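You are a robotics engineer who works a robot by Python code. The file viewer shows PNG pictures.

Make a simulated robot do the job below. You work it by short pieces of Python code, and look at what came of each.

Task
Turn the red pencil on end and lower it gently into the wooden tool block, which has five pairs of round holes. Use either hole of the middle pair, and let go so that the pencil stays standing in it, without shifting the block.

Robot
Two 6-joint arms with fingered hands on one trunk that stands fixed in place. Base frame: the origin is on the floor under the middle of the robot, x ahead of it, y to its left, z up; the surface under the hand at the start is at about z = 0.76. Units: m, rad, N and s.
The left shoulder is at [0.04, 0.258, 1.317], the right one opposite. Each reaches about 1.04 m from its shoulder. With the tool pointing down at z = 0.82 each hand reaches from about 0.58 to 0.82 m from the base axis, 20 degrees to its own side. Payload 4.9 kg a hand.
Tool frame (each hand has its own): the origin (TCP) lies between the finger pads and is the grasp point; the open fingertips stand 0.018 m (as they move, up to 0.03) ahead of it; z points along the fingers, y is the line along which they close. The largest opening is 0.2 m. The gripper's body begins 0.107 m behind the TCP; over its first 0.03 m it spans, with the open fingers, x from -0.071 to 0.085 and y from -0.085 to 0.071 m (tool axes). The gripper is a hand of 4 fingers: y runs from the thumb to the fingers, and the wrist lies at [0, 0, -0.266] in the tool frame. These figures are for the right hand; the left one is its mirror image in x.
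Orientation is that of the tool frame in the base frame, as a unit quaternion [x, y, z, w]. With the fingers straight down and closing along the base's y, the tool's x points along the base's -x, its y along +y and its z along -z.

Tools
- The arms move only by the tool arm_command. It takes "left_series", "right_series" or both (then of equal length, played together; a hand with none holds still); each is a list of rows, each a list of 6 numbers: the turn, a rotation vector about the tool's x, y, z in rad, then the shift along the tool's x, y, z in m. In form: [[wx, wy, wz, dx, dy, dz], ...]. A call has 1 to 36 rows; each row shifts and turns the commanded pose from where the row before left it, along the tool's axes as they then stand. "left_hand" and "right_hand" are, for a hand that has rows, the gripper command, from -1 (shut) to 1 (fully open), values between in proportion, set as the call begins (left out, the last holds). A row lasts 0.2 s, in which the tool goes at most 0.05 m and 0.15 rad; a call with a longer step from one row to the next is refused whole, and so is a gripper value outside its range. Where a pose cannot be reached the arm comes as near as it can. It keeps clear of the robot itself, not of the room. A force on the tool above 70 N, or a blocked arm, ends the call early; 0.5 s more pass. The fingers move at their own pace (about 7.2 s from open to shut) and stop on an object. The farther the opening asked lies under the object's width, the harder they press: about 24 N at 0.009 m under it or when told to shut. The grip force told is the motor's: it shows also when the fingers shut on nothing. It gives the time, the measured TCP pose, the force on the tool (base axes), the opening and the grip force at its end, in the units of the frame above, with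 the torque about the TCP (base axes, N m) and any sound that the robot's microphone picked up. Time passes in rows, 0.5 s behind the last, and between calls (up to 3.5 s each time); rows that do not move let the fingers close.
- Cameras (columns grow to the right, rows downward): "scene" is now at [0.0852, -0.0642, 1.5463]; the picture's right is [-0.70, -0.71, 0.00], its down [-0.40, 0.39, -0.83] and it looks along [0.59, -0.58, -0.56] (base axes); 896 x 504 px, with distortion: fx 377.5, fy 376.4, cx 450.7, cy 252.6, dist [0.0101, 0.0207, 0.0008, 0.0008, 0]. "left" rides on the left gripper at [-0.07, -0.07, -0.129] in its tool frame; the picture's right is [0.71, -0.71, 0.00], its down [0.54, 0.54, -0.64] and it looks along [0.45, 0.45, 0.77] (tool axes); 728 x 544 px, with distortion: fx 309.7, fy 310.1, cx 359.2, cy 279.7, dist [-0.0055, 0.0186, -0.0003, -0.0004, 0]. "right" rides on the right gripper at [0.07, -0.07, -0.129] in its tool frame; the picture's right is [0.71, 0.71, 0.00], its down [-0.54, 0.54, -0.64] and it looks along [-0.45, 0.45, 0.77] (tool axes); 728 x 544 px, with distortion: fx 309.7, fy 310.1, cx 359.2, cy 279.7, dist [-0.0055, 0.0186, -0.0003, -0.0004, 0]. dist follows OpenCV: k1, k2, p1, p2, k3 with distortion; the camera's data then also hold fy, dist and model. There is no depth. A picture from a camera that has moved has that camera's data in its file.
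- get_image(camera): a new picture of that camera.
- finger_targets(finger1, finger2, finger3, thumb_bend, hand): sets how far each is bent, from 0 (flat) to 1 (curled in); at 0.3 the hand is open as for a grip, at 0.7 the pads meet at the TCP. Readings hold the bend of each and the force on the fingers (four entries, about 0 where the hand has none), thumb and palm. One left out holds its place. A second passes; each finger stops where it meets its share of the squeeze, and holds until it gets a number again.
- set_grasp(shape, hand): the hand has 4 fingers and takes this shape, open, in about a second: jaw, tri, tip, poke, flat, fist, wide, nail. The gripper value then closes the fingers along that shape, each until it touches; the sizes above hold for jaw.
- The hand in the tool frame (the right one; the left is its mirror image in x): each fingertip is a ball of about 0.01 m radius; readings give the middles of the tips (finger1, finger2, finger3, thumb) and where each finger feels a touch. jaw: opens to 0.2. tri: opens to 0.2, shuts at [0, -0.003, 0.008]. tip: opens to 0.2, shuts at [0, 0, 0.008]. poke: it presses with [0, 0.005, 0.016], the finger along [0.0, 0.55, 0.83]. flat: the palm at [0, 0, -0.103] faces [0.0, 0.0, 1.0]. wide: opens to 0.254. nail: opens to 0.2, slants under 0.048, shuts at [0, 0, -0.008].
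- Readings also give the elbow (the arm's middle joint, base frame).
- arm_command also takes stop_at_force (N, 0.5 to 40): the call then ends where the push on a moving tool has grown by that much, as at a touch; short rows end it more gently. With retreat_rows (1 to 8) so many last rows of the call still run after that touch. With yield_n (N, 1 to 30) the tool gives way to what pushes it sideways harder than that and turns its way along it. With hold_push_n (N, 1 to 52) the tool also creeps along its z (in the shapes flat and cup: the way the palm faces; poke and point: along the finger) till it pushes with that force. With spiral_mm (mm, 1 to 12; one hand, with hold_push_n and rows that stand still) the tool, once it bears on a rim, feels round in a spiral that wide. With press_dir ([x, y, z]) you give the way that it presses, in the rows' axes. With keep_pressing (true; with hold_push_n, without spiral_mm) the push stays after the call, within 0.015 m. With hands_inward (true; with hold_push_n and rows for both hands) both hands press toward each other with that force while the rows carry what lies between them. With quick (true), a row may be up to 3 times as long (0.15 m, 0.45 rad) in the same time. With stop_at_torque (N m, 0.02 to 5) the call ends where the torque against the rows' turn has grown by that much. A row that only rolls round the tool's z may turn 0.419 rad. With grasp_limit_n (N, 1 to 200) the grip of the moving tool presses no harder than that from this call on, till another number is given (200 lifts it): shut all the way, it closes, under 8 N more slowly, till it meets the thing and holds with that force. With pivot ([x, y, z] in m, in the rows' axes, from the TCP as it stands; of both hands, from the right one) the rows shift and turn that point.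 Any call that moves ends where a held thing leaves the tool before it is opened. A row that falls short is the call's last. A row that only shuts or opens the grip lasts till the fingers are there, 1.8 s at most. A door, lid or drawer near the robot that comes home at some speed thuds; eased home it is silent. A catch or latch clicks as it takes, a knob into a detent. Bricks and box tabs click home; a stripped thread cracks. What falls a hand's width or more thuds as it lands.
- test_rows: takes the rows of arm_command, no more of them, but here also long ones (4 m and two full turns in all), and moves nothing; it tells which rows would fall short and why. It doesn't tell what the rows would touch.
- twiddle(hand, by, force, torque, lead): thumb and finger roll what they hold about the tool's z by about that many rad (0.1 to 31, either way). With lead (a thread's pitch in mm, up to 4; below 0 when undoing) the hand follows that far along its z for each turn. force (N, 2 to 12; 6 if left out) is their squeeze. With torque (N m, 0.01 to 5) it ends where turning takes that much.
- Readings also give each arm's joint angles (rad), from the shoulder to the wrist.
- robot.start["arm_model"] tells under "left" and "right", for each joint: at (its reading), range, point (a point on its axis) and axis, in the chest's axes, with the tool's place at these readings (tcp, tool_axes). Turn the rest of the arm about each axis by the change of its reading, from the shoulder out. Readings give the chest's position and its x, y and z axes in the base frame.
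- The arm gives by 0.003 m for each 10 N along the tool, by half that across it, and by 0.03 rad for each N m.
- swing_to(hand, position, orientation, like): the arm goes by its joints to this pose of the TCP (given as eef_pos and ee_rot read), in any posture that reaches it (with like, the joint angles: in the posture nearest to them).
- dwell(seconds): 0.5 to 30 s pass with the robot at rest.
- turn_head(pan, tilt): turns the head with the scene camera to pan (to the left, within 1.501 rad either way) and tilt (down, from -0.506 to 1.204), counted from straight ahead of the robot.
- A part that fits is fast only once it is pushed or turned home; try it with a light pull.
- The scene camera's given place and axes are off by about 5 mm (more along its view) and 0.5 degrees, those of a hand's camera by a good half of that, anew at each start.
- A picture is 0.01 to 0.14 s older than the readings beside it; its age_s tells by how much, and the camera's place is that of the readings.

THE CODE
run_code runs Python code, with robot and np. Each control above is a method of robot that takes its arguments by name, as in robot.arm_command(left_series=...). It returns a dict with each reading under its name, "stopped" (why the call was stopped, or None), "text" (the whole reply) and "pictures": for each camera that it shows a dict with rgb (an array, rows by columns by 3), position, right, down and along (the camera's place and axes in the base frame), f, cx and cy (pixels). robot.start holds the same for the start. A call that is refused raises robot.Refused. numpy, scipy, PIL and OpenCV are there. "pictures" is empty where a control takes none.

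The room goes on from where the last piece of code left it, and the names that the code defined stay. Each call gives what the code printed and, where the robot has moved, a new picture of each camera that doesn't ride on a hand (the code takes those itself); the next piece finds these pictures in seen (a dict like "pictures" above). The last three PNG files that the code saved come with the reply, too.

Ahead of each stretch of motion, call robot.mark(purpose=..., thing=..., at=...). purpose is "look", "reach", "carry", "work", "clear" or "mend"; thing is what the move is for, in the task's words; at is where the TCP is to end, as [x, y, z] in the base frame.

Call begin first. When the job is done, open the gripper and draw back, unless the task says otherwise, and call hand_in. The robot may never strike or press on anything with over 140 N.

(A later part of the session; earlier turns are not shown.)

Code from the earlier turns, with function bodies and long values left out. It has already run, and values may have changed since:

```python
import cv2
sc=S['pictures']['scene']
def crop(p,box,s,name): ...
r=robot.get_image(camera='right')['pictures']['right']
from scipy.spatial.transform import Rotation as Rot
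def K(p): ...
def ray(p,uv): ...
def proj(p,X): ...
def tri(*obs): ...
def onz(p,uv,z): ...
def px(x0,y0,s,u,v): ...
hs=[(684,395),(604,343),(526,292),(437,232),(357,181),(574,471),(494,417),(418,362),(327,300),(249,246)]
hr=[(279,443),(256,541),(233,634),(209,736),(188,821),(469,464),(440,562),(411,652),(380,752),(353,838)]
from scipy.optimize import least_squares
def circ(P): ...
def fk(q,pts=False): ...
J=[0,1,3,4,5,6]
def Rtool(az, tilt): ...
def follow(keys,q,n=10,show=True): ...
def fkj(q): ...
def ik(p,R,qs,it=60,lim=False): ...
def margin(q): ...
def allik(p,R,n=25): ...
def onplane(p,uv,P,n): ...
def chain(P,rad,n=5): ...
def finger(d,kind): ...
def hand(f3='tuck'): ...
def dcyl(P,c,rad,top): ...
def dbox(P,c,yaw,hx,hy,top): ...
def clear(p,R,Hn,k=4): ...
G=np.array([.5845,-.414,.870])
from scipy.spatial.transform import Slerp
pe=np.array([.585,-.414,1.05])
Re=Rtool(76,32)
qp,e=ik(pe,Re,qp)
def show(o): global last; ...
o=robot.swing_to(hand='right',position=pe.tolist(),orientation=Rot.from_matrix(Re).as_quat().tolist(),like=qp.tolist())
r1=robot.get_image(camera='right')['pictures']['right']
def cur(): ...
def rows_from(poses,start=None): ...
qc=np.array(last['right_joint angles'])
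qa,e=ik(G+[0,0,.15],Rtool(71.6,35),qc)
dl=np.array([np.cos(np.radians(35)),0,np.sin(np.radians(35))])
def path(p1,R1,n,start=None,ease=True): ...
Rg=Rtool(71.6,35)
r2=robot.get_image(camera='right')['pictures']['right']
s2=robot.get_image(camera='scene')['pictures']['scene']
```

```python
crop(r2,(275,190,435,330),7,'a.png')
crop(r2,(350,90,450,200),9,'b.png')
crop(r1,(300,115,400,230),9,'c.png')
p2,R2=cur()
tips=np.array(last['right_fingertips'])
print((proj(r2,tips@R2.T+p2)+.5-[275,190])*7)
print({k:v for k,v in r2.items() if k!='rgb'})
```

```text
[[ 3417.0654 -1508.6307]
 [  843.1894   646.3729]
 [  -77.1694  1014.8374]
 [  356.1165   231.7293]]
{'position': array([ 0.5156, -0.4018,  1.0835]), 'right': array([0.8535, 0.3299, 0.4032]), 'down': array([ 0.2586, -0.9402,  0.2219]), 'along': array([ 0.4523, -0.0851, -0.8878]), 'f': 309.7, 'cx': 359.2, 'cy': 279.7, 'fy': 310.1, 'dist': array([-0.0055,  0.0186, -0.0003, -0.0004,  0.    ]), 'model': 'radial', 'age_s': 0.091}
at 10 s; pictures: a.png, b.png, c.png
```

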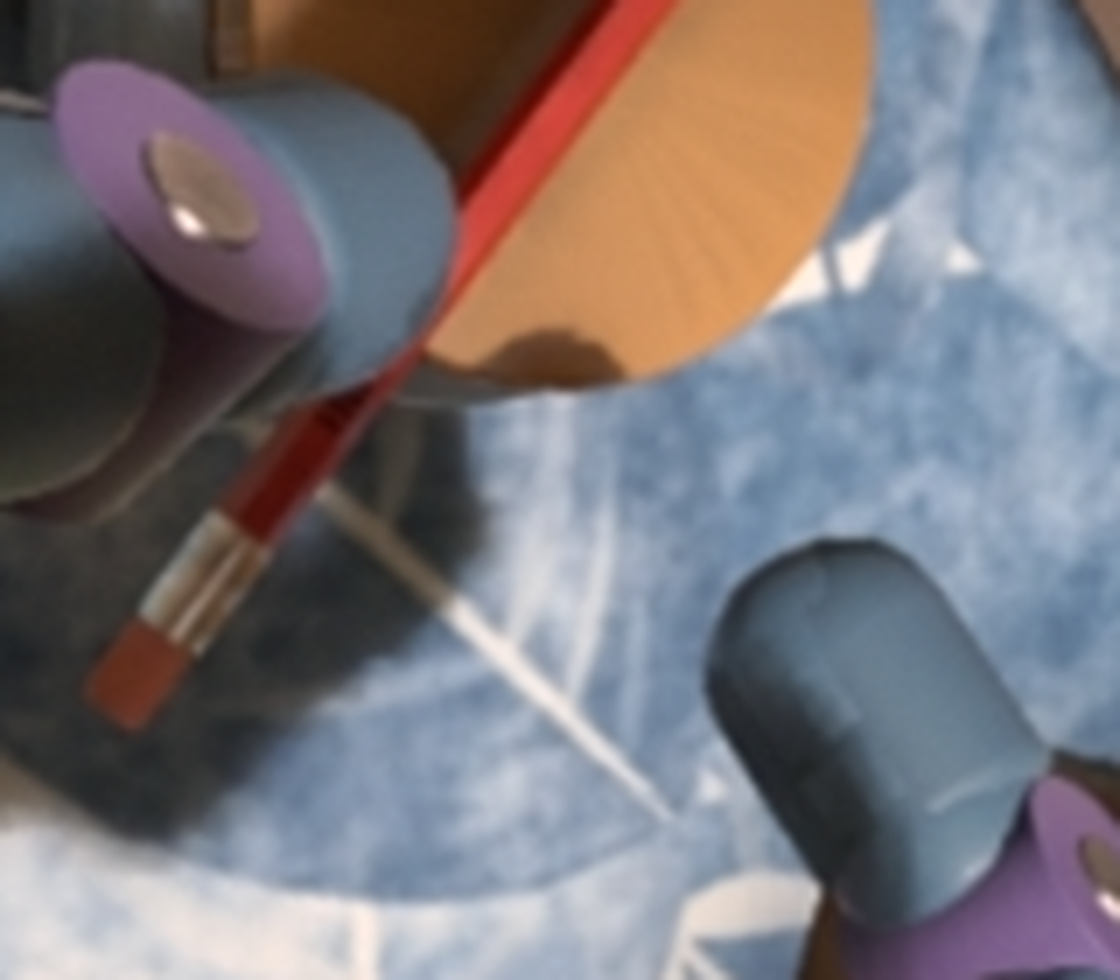

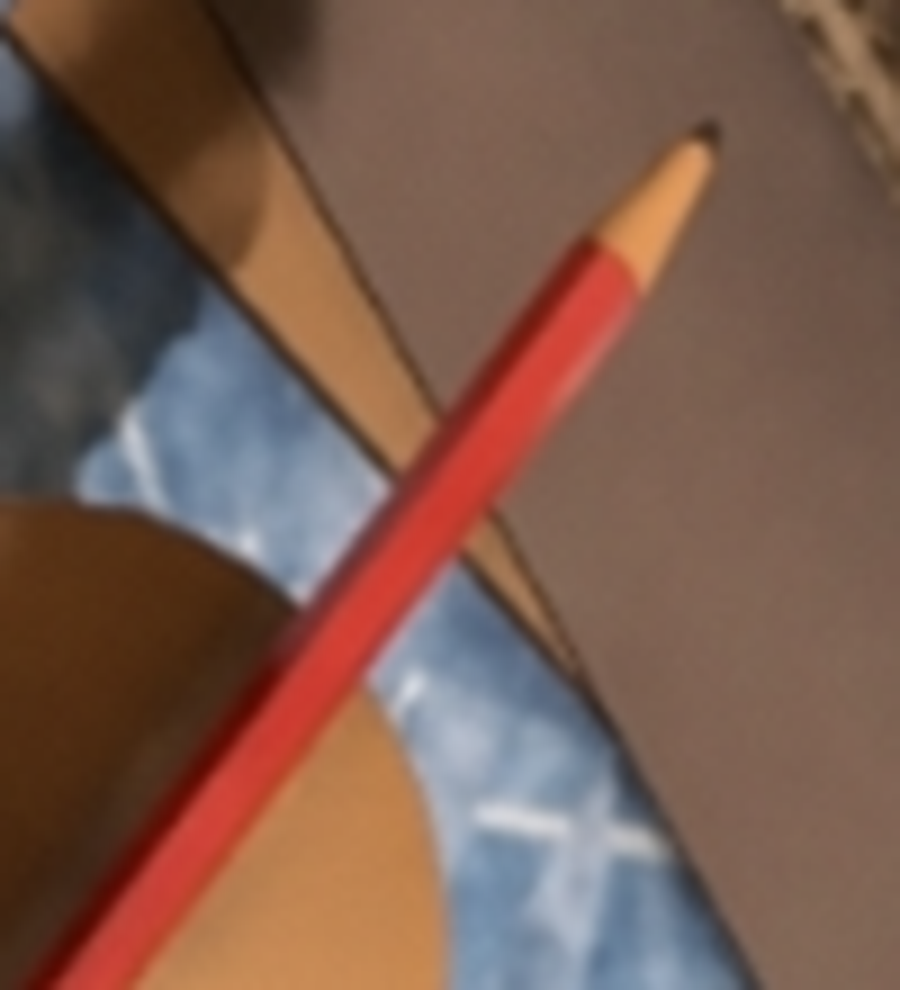

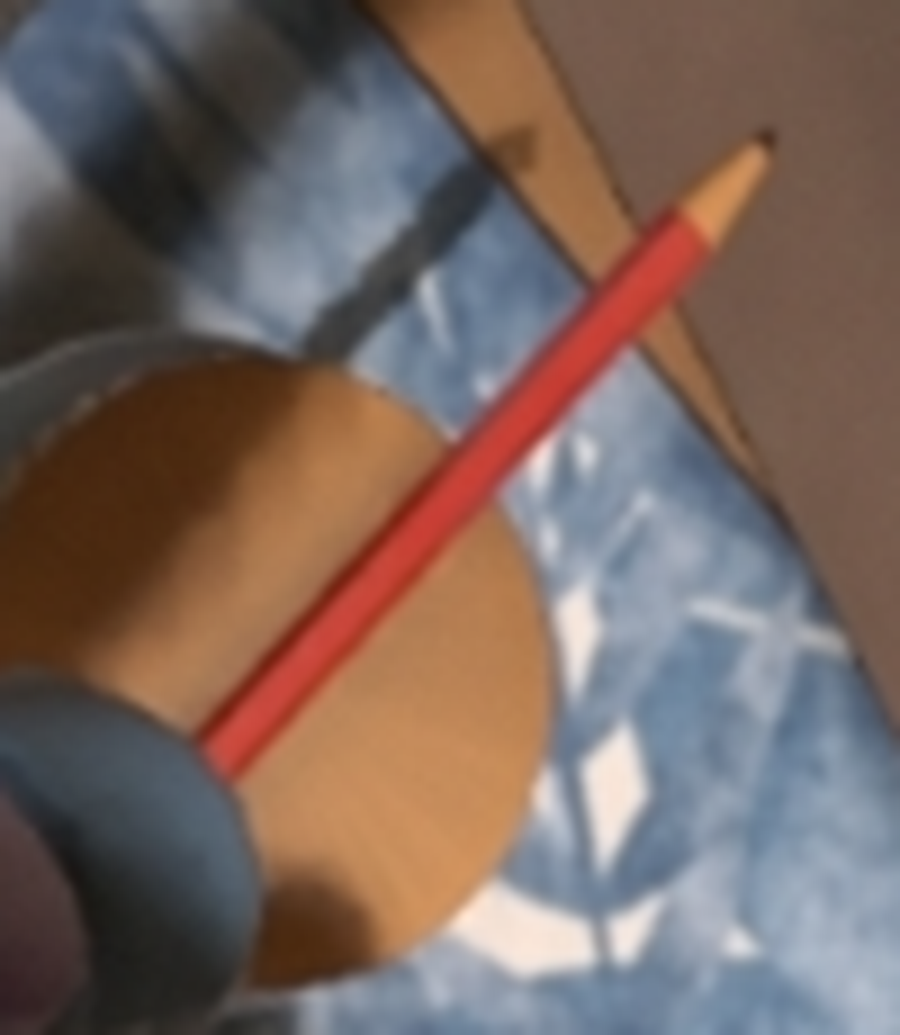

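```python
from scipy import ndimage as ndi
def darkc(p,uv,w=9):
    u,v=int(round(uv[0])),int(round(uv[1]));g=p['rgb'][v-w:v+w+1,u-w:u+w+1,0].astype(float)
    g=cv2.resize(g,None,fx=6,fy=6,interpolation=cv2.INTER_CUBIC)
    c=g.shape[0]//2;lo=g[c-15:c+15,c-15:c+15].min();hi=np.percentile(g,65)
    L,n=ndi.label(g<(lo+hi)/2);cs=np.array(ndi.center_of_mass(L>0,L,range(1,n+1)));k=np.argmin(np.linalg.norm(cs-c,axis=1))
    return (u-w+(cs[k,1]+.5)/6-.5,v-w+(cs[k,0]+.5)/6-.5),(L==k+1).sum()/36
def blobc(p,uv,w=22,th=32):
    u,v=int(round(uv[0])),int(round(uv[1]));g=p['rgb'][v-w:v+w+1,u-w:u+w+1].astype(float)
    g=cv2.resize(g,None,fx=4,fy=4,interpolation=cv2.INTER_LINEAR);c=g.shape[0]//2
    col=g[c-3:c+3,c-3:c+3].mean((0,1));L,n=ndi.label(np.linalg.norm(g-col,axis=2)<th*1.6);m=L==L[c,c];y,x=ndi.center_of_mass(m)
    return (u-w+(x+.5)/4-.5,v-w+(y+.5)/4-.5)
V={'sc':sc,'r':r,'r1':r1,'r2':r2}
OBS={}
for i in range(10):
    OBS['h%d'%i]={'sc':darkc(sc,px(335,275,12,*hs[i]),5)[0],'r':darkc(r,px(320,295,9,*hr[i]),7)[0]}
for i,a in ((3,(778,595)),(4,(805,596)),(7,(759,550)),(8,(790,554)),(9,(817,558))): OBS['h%d'%i]['r2']=darkc(r2,px(0,0,1.6,*a))[0]
OBS['h0']['r1']=darkc(r1,px(0,0,1.6,613,526))[0]
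T={'lime':{'sc':px(290,240,5,737,886),'r':(810,241),'r1':(298,247),'r2':(240,260)},
   'pink':{'sc':px(290,240,5,772,950),'r':(850,196),'r1':(253,208),'r2':(167,210)},
   'yel':{'sc':px(290,240,5,566,965),'r':(885,302),'r1':(375,163),'r2':(337,133)}}
for n,d in T.items(): OBS[n]={k:blobc(V[k],a if k=='sc' else px(0,0,1.6,*a)) for k,a in d.items()}
OBS['tip']={'sc':px(340,335,12,75,439),'r':px(420,215,8,950,937),'r1':px(300,115,9,774,130),'r2':px(350,90,9,716,120)}
OBS['cone']={'sc':px(340,335,12,163,411),'r':px(420,215,8,893,906),'r1':px(300,115,9,694,226),'r2':px(350,90,9,614,263)}
OBS['fer']={'sc':px(340,335,12,860,162),'r':px(420,215,8,266,551),'r2':px(275,190,7,243,527)}
OBS['end']={'sc':px(340,335,12,968,127),'r':px(420,215,8,128,474),'r2':px(275,190,7,110,713)}
def corr(p,c):
    p=dict(p);M=np.stack([p['right'],p['down'],p['along']],1);p['position']=p['position']+M@c[:3]
    M=M@Rot.from_rotvec(c[3:]).as_matrix();p['right'],p['down'],p['along']=M.T;return p
KNOWN=[('r2',tips[1]@R2.T+p2,px(275,190,7,825,655),2),('r2',tips[3]@R2.T+p2,px(275,190,7,310,232),4)]
def BA():
    names=list(OBS);X0=np.array([tri(*[(V[k],uv) for k,uv in OBS[n].items()])[0] for n in names]);hv=[k for k in V if k!='sc'];n0=12+6*len(hv)
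    def cams(x):
        C={'sc':corr(sc,x[:6])}
        for i,k in enumerate(hv): C[k]=corr(V[k],x[6:12]+x[12+6*i:18+6*i])
        return C
    def f(x):
        C=cams(x);X=x[n0:].reshape(-1,3);res=[x[:3]/[.004,.004,.007],x[3:6]/.007,x[6:9]/.0025,x[9:12]/.004,x[12:n0]/np.tile([.0005]*3+[.0015]*3,len(hv))]
        for k in C:
            idx=[i for i,n in enumerate(names) if k in OBS[n]]
            if idx: res.append(((proj(C[k],X[idx])-[OBS[names[i]][k] for i in idx])/.35).ravel())
        for k,Xk,uv,s in KNOWN: res.append((proj(C[k],Xk)[0]-uv)/s)
        return np.concatenate(res)
    s=least_squares(f,np.r_[np.zeros(n0),X0.ravel()],loss='soft_l1',x_scale=.001)
    print('rms',np.sqrt(np.mean(s.fun**2)),'max',np.abs(s.fun).max(),'scene',s.x[:6],'hand',s.x[6:12])
    return dict(zip(names,s.x[n0:].reshape(-1,3))),cams(s.x),s.x[:6],s.x[6:12],dict(zip(names,X0))
XP,CC,cS,cH,X0=BA()
for n in XP: print(n,XP[n],X0[n])
```

```text
rms 0.4880387684943979 max 3.5988604884092217 scene [-0.0007 -0.0004  0.0018  0.0023 -0.0024 -0.0026] hand [ 0.001  -0.0004  0.0006 -0.0028 -0.0041  0.0004]
h0 [ 0.7636 -0.4965  0.8304] [ 0.7627 -0.496   0.8295]
h1 [ 0.7914 -0.4942  0.8305] [ 0.7869 -0.494   0.8311]
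h2 [ 0.8192 -0.4921  0.8307] [ 0.8143 -0.4917  0.8314]
h3 [ 0.8526 -0.4894  0.8308] [ 0.848  -0.4888  0.8321]
h4 [ 0.8833 -0.487   0.8306] [ 0.8779 -0.4864  0.8322]
h5 [ 0.7609 -0.4637  0.8304] [ 0.7569 -0.4635  0.8307]
h6 [ 0.7887 -0.4614  0.8306] [ 0.7844 -0.4613  0.831 ]
h7 [ 0.8164 -0.4593  0.8308] [ 0.8125 -0.459   0.8318]
h8 [ 0.8499 -0.4565  0.8308] [ 0.8455 -0.4562  0.8321]
h9 [ 0.8805 -0.4541  0.8307] [ 0.8754 -0.4538  0.8323]
lime [ 0.4612 -0.3893  0.7714] [ 0.4598 -0.3887  0.7689]
pink [ 0.4293 -0.3801  0.7712] [ 0.4278 -0.3794  0.768 ]
yel [ 0.4865 -0.3125  0.7705] [ 0.4854 -0.3114  0.7681]
tip [ 0.633  -0.279   0.8677] [ 0.6323 -0.2782  0.8671]
cone [ 0.6279 -0.2937  0.8686] [ 0.6271 -0.2929  0.8677]
fer [ 0.5837 -0.4219  0.8694] [ 0.5819 -0.4222  0.8686]
end [ 0.5774 -0.4445  0.8668] [ 0.5759 -0.4448  0.8657]
at 10 s; pictures: none, as the robot has not moved
```

```python
u=XP['cone']-XP['fer'];u[2]=0;u/=np.linalg.norm(u);azp=np.degrees(np.arctan2(u[1],u[0]))
Rg=Rtool(azp,35);PIN=XP['fer']+.011*u;PIN[2]=.8683
G=PIN-Rg[:,2]*.0075;print(azp,PIN,G,clear(G,Rg,hand(),6))
robot.mark(purpose='reach',thing='red pencil',at=G.tolist())
show(robot.arm_command(right_series=rows_from(path(G,Rg,8)),stop_at_force=5,grasp_limit_n=12))
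r3=robot.get_image(camera='right')['pictures']['right'];crop(r3,(0,0,728,544),1.6,'b.png');crop(r3,(275,190,435,330),7,'c.png')
s3=robot.get_image(camera='scene')['pictures']['scene'];crop(s3,(320,240,530,410),5,'a.png')
p3,R3=cur();print('pencil pinch point in tool',R3.T@(PIN-p3))
print((proj(corr(r3,cH),np.array([XP['fer'],XP['end'],PIN]))+.5-[275,190])*7)
```

```text
70.95676154051462 [ 0.5873 -0.4115  0.8683] [ 0.5859 -0.4155  0.8744] [(0.008, 'th', 'lid'), (0.01, 'f2', 'lid'), (0.016, 'th', 'jar'), (0.017, 'f2', 'jar'), (0.024, 'f3', 'stack'), (0.026, 'body', 'stack')]
stopped None
time_s: 13.3
right_eef_pos: [0.5846, -0.4165, 0.8733]
right_ee_rot: [0.778, 0.552, 0.247, -0.173]
right_wrist_force: [0.2, 0.0, -0.4]
right_torque: [-0.01, 0.02, 0.02]
right_width: 0.1327
right_finger_force: 0.0
right_shape: fingers
right_bend: [0.0, 0.63, 0.36, 0.63]
right_finger forces: [0.1, 0.1, 0.1, 0.1, 0.1, 0.0]
right_fingertips: [[0.1441, 0.0002, -0.0118], [-0.0007, 0.0273, 0.0084], [-0.0943, -0.0004, 0.008], [-0.0001, -0.0268, 0.009]]
right_joint angles: [-1.105, 2.414, 0.0, 1.449, 0.206, 0.843, 2.258]
right_elbow: [0.3036, -0.5059, 1.4138]
right joints allow a turn about the tool's z of: [0.698, -5.236]
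pencil pinch point in tool [0.0017 0.0009 0.0073]
[[521.1594 587.9826]
 [343.3561 843.3364]
 [599.2905 466.845 ]]
at 13 s; pictures: scene, b.png, c.png, a.png
```

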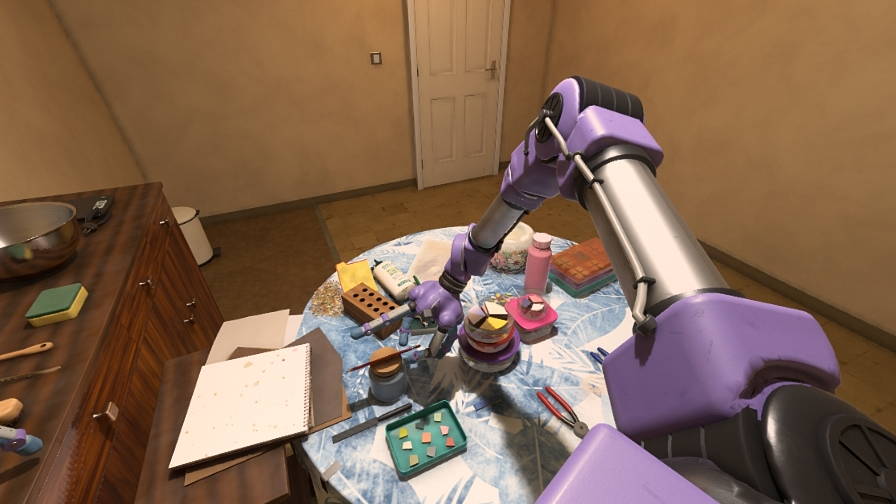

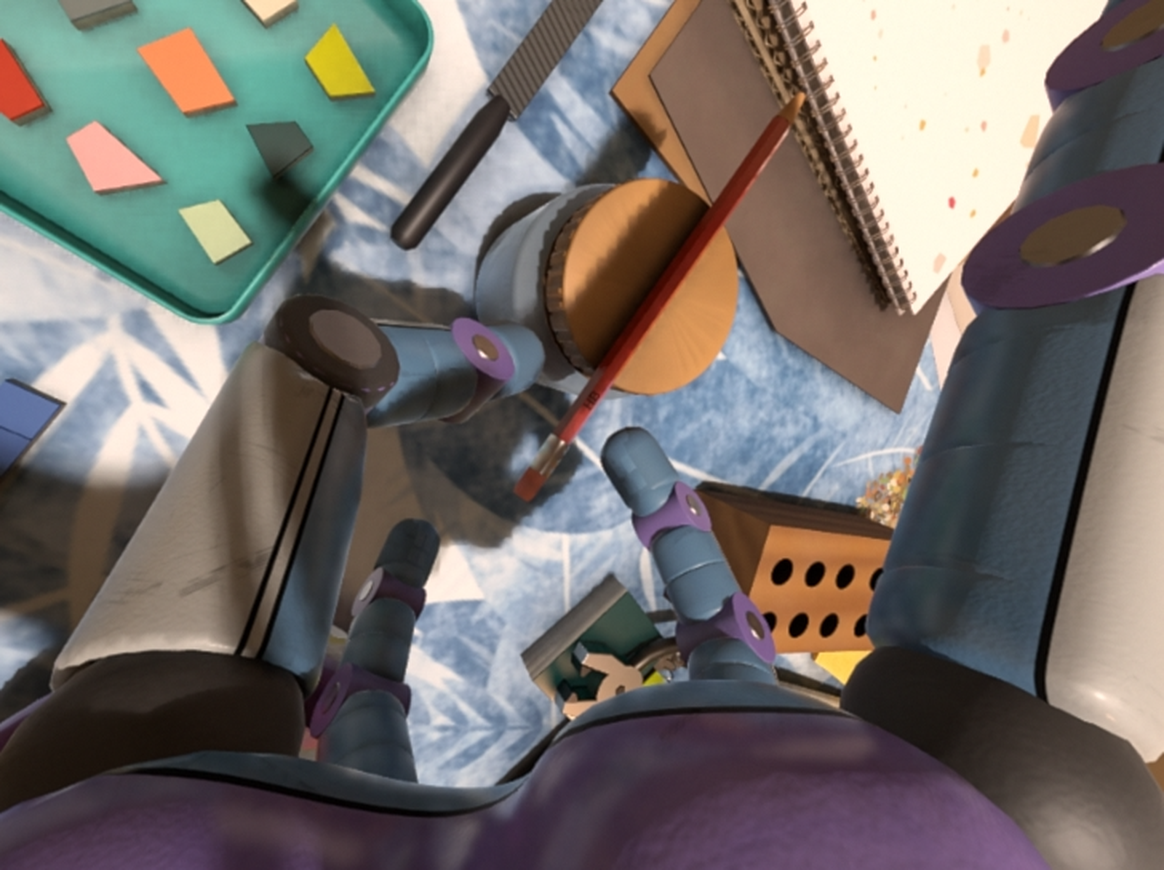

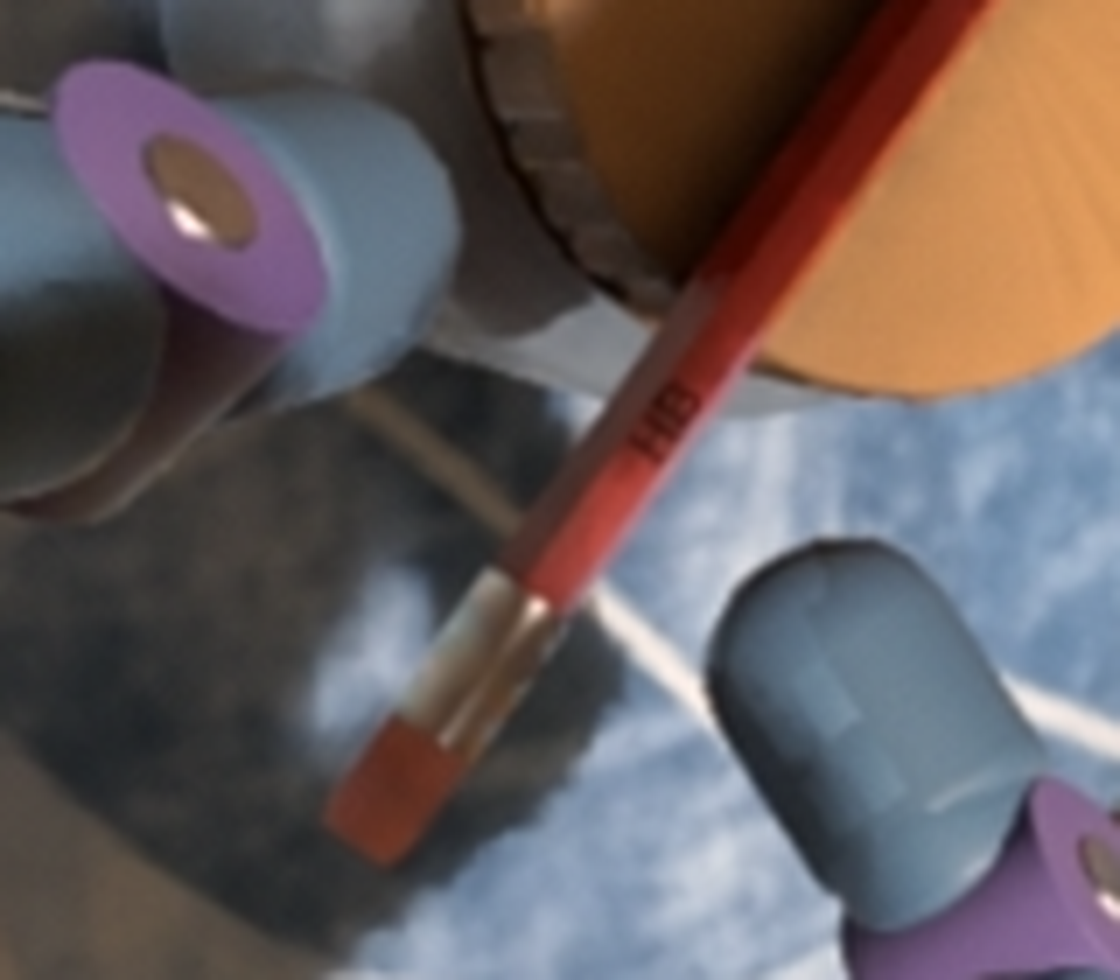

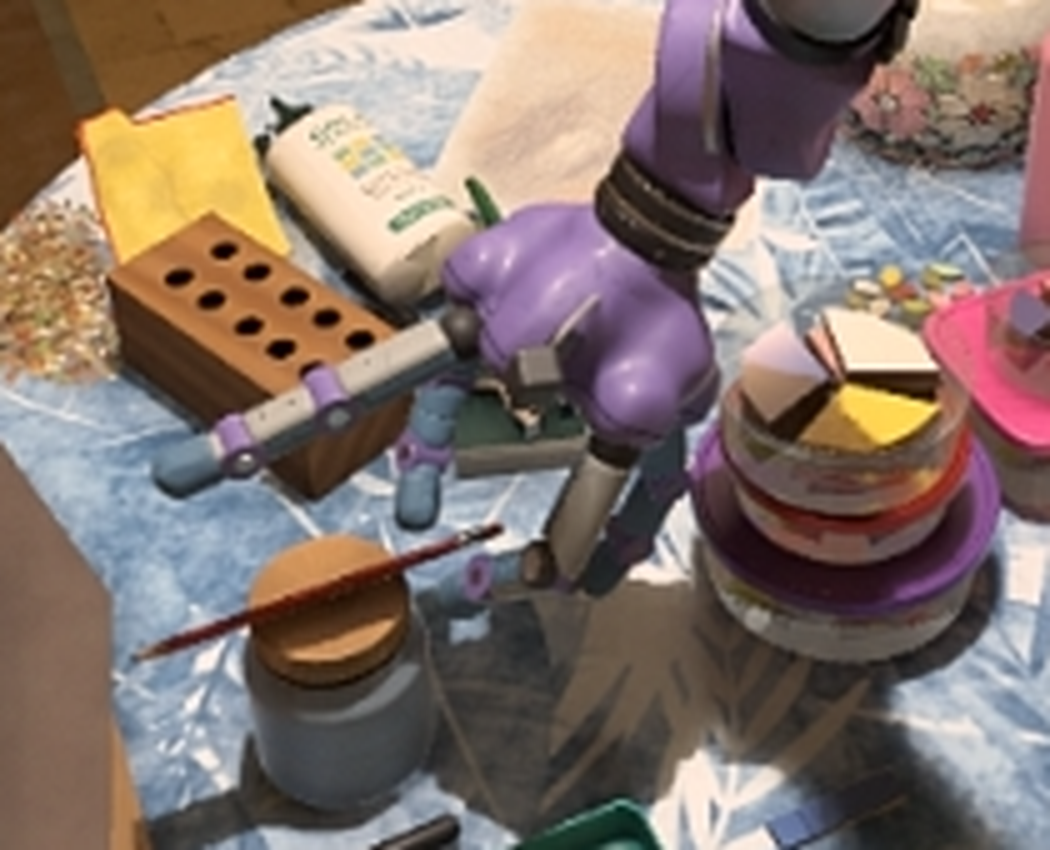

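```python
show(robot.finger_targets(finger2=0.70,thumb_bend=0.70,hand='right'))
r4=robot.get_image(camera='right')['pictures']['right'];crop(r4,(0,0,728,544),1.6,'b.png');crop(r4,(275,190,435,330),7,'c.png')
s4=robot.get_image(camera='scene')['pictures']['scene'];crop(s4,(340,300,460,410),8,'a.png')
```

```text
stopped None
time_s: 14.6
right_eef_pos: [0.5846, -0.4165, 0.8734]
right_ee_rot: [0.778, 0.552, 0.247, -0.173]
right_wrist_force: [0.6, 0.4, 0.7]
right_mean force: [-0.03, 0.03, -0.04]
right_torque: [0.03, -0.02, 0.0]
right_width: 0.1307
right_finger_force: 0.0
right_shape: fingers
right_bend: [0.0, 0.67, 0.36, 0.7]
right_finger forces: [0.0, 0.1, 0.0, 0.0, 0.0, 0.1]
right_fingertips: [[0.1441, 0.0002, -0.0118], [-0.0005, 0.0183, 0.0083], [-0.0943, -0.0004, 0.008], [0.0001, -0.011, 0.0078]]
right_joint angles: [-1.103, 2.414, 0.0, 1.449, 0.206, 0.843, 2.258]
right_elbow: [0.3056, -0.5087, 1.4101]
at 15 s; pictures: scene, b.png, c.png, a.png
```

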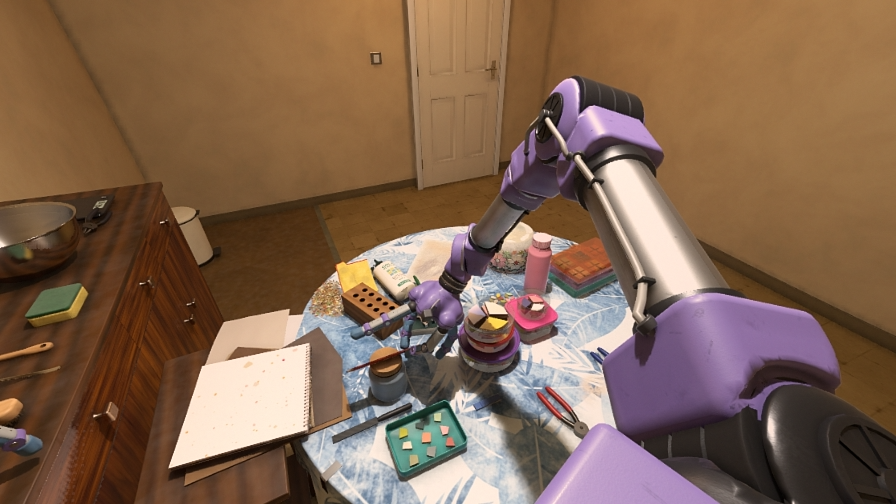

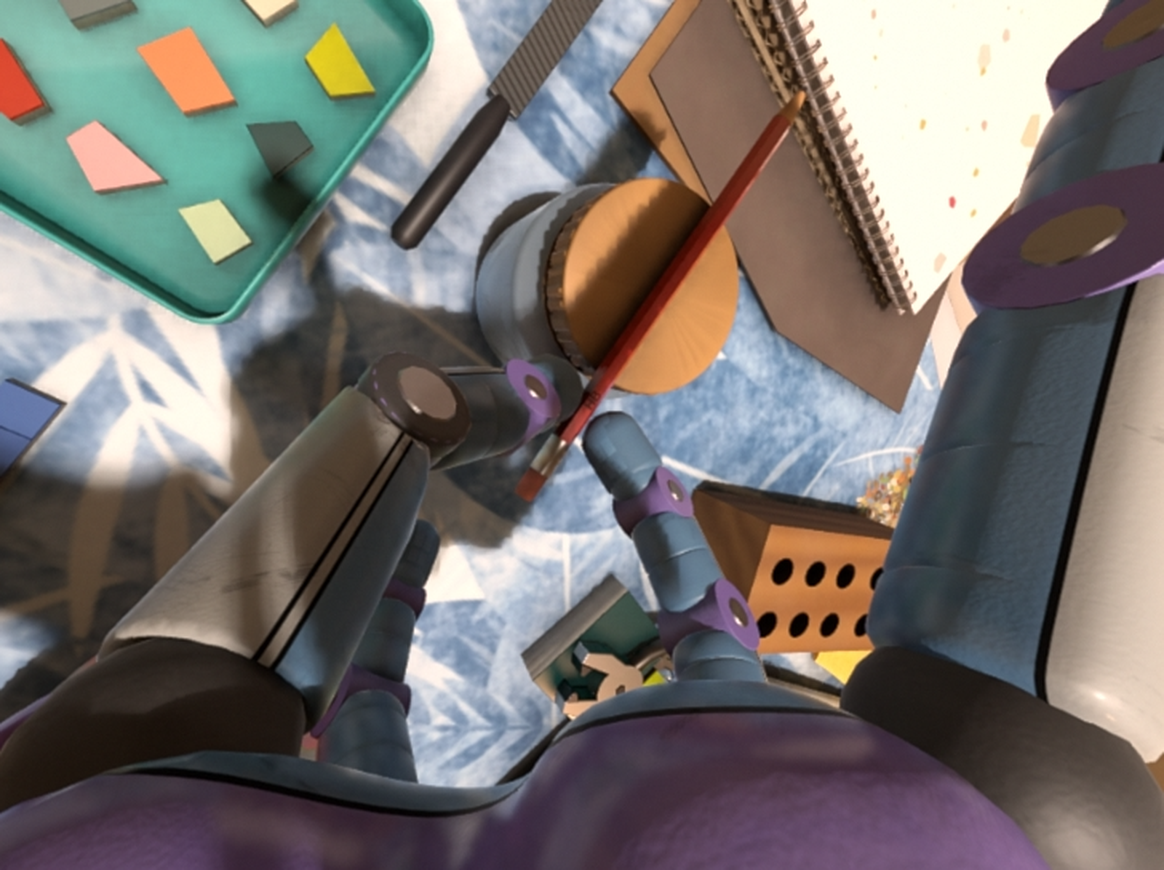

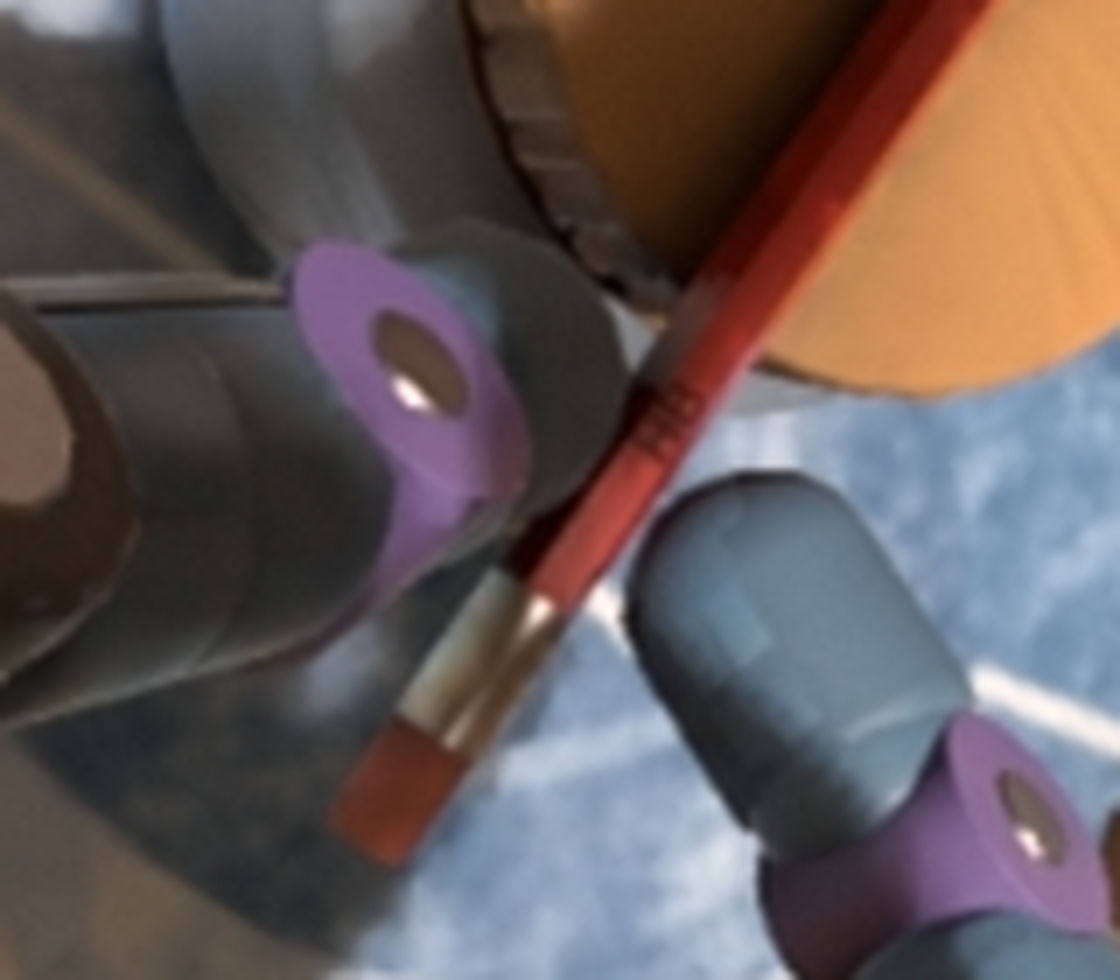

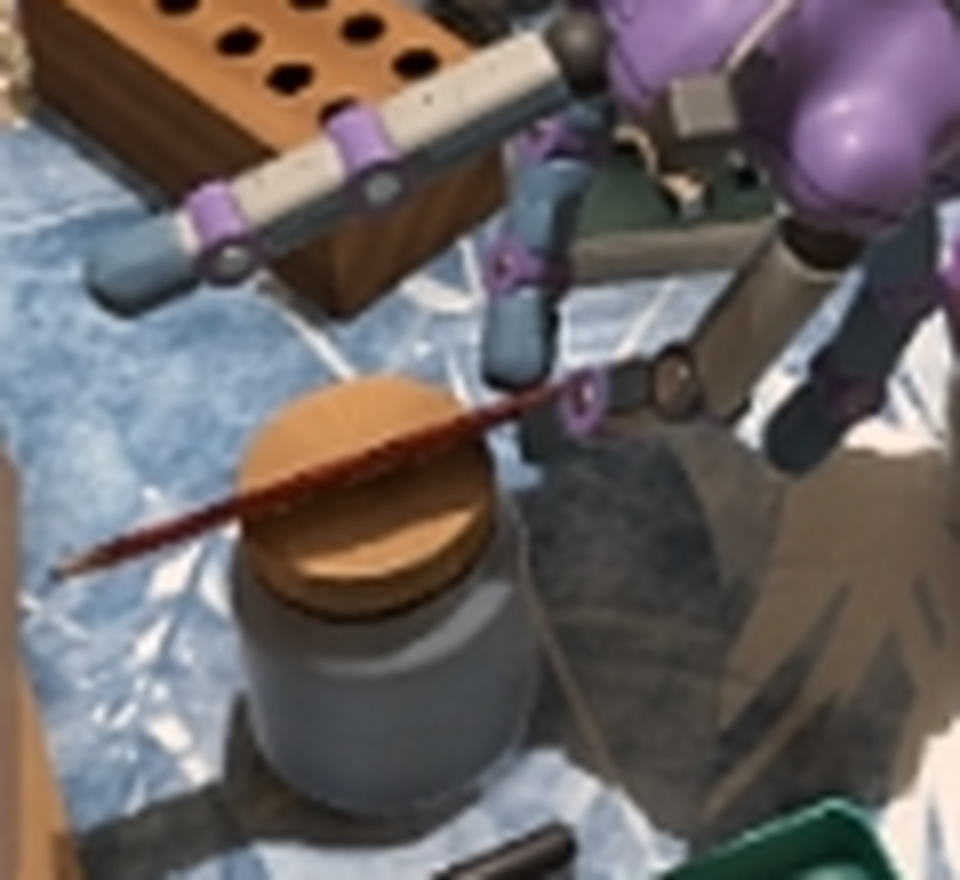

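```python
show(robot.dwell(seconds=1.0))
r4=robot.get_image(camera='right')['pictures']['right'];crop(r4,(0,0,728,544),1.6,'b.png');crop(r4,(275,190,435,330),7,'c.png')
```

```text
stopped None
time_s: 15.8
right_eef_pos: [0.5846, -0.4166, 0.8735]
right_ee_rot: [0.778, 0.552, 0.247, -0.173]
right_wrist_force: [0.5, 0.1, 0.3]
right_mean force: [0.11, -0.33, 0.0]
right_torque: [0.05, 0.03, 0.0]
right_width: 0.1306
right_finger_force: 2.6
right_shape: fingers
right_bend: [0.0, 0.67, 0.36, 0.7]
right_finger forces: [0.0, 2.5, 0.0, 0.1, 2.4, 0.0]
right_fingertips: [[0.1441, 0.0002, -0.0118], [-0.0004, 0.0129, 0.0108], [-0.0943, -0.0004, 0.008], [0.0002, -0.0101, 0.007]]
right_touch: [-, [-0.001, 0.0048, 0.0112], -, [-0.0013, -0.0018, 0.0097]]
right_joint angles: [-1.103, 2.414, 0.0, 1.449, 0.206, 0.843, 2.258]
right_elbow: [0.3056, -0.5087, 1.4101]
at 16 s; pictures: scene, b.png, c.png
```

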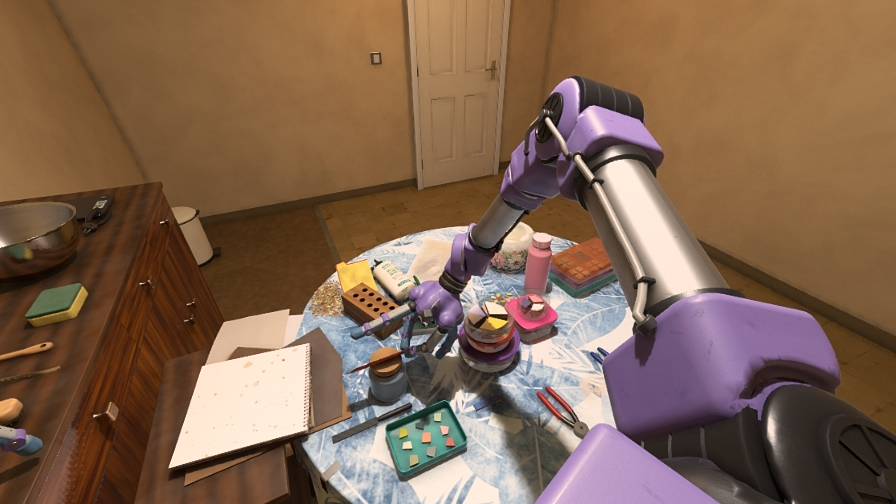

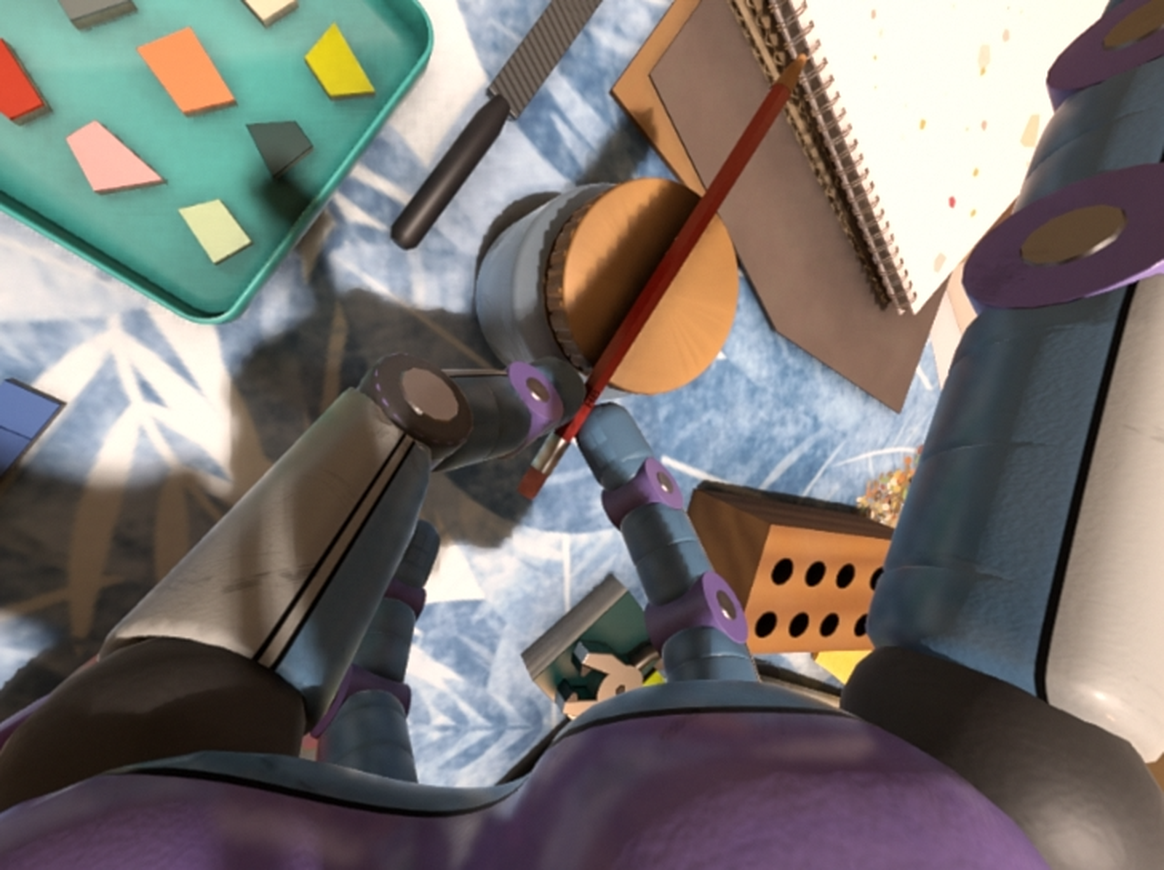

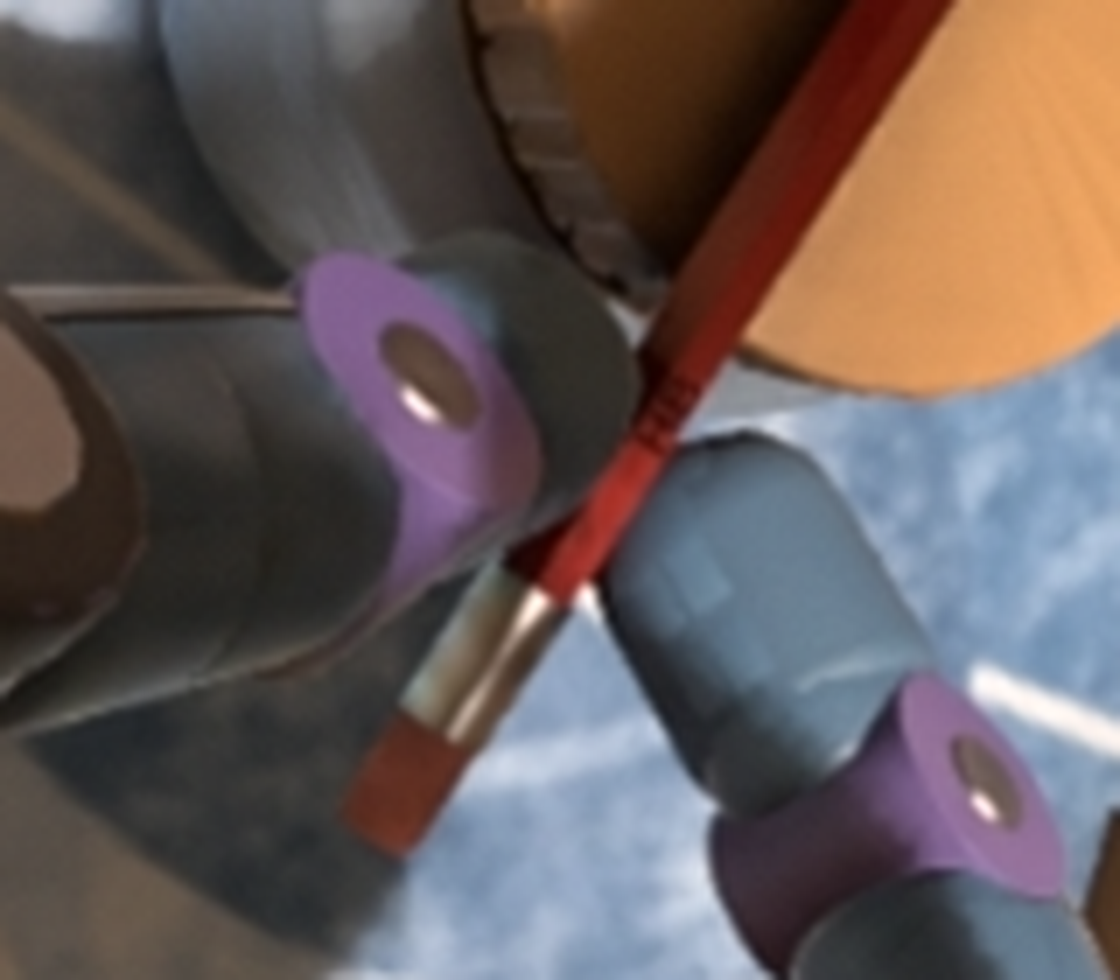

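```python
qc=np.array(last['right_joint angles']);pc,Rc=cur()
HOLE=XP['h7'].copy()
qa,e=ik(pc+[0,0,.10],Rc,qc);print(qa)
def jstats(qa,qb,n=15):
    PR=[fkj(qa+(qb-qa)*s)[:2] for s in np.linspace(0,1,n)];P=np.array([a for a,b in PR]);pa,pb=P[0],P[-1]
    t_=np.clip((P-pa)@(pb-pa)/max(np.sum((pb-pa)**2),1e-9),0,1);dev=np.linalg.norm(P-pa-t_[:,None]*(pb-pa),axis=1).max()
    L=np.linalg.norm(np.diff(P,axis=0),axis=1).sum();A=sum(np.linalg.norm(cv2.Rodrigues(a[1].T@b[1])[0]) for a,b in zip(PR[:-1],PR[1:]))
    tz=min(min((p+R@(dl*.14+[0,0,.009]))[2],(p+R@[.155,0,-.012])[2]) for p,R in PR)
    return dev,L,A,min(pa[2],pb[2])-P[:,2].min(),tz
from scipy.optimize import minimize
for phi,seed in ((-30,[.55,.22,0,1.51,.18,-1.43,-.68]),(20,[.55,.6,0,1.33,-2.5,1.27,.7])):
    qb,e=ik(HOLE+[0,0,.24],Rtool(180+phi,-55),seed);print(phi,qb,'direct',np.round(jstats(qa,qb),3))
    def cost(x):
        q=np.zeros(7);q[J]=x;a=jstats(qa,q,7);b=jstats(q,qb,11)
        return a[1]+b[1]+.15*(a[2]+b[2])+10*max(0,b[0]-.14)+10*max(0,b[3]-.02)+10*max(0,.12-margin(q))+10*max(0,2.05-q[1])+10*max(0,.45-q[5])+10*max(0,.93-min(a[4],b[4]+.01))
    s=minimize(cost,qa[J],method='Nelder-Mead',options=dict(maxfev=2500,initial_simplex=np.vstack([qa[J],qa[J]-.4*np.eye(6)])))
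    q=np.zeros(7);q[J]=s.x;print(q,s.fun,fkj(q)[0],fkj(q)[1][:,2],np.round(jstats(qa,q),3),np.round(jstats(q,qb),3))
    if phi==-30: qm,qB=q,qb
```

```text
[-0.8112  2.3012  0.      1.5701 -0.1656  0.8833  2.566 ]
-30 [ 0.6081  0.2213  0.      1.5288  0.2223 -1.5127 -0.6821] direct [0.294 0.706 3.178 0.    0.904]
[-0.5247  2.128   0.      2.1017  2.0627  0.45    0.1914] 1.1256509448534902 [ 0.6568 -0.3201  1.1173] [ 0.8429  0.4045 -0.3548] [0.021 0.225 1.187 0.    0.966] [0.111 0.402 2.171 0.008 0.919]
20 [ 0.6111  0.599   0.      1.3567 -2.5554  1.3413  0.711 ] direct [0.172 0.471 2.58  0.    0.884]
[-0.5484  2.05    0.      1.8413 -0.4465  0.45    2.5137] 0.8219729967611626 [ 0.602  -0.3981  1.0154] [ 0.4794  0.4689 -0.7418] [0.006 0.053 0.557 0.    0.966] [0.124 0.363 2.108 0.    0.92 ]
at 16 s; pictures: none, as the robot has not moved
```

```python
robot.mark(purpose='carry',thing='red pencil',at=(HOLE+[0,0,.085]).tolist())
show(robot.arm_command(right_series=rows_from(path(pc+[0.003,0.009,.10],Rc,9))))
r5=robot.get_image(camera='right')['pictures']['right'];crop(r5,(0,0,728,544),1.6,'b.png');crop(r5,(450,10,550,110),9,'c.png')
s5=robot.get_image(camera='scene')['pictures']['scene'];crop(s5,(330,280,450,390),9,'a.png')
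```

```text
stopped None
time_s: 18.1
right_eef_pos: [0.5885, -0.408, 0.9723]
right_ee_rot: [0.778, 0.552, 0.247, -0.173]
right_wrist_force: [-0.1, -0.3, 0.1]
right_torque: [0.01, 0.02, 0.0]
right_width: 0.1307
right_finger_force: 2.7
right_shape: fingers
right_bend: [0.0, 0.68, 0.36, 0.7]
right_finger forces: [0.0, 2.7, 0.0, 0.1, 2.9, 0.0]
right_fingertips: [[0.1441, 0.0002, -0.0118], [-0.0001, 0.0119, 0.0095], [-0.0943, -0.0004, 0.008], [-0.0002, -0.0102, 0.0087]]
right_touch: [-, [-0.0001, 0.004, 0.0099], -, [-0.0012, -0.0036, 0.0099]]
right_joint angles: [-0.822, 2.328, 0.0, 1.574, -0.124, 0.871, 2.555]
right_elbow: [0.2507, -0.5266, 1.4704]
right joints allow a turn about the tool's z of: [0.349, -5.411]
at 18 s; pictures: scene, b.png, c.png, a.png
```

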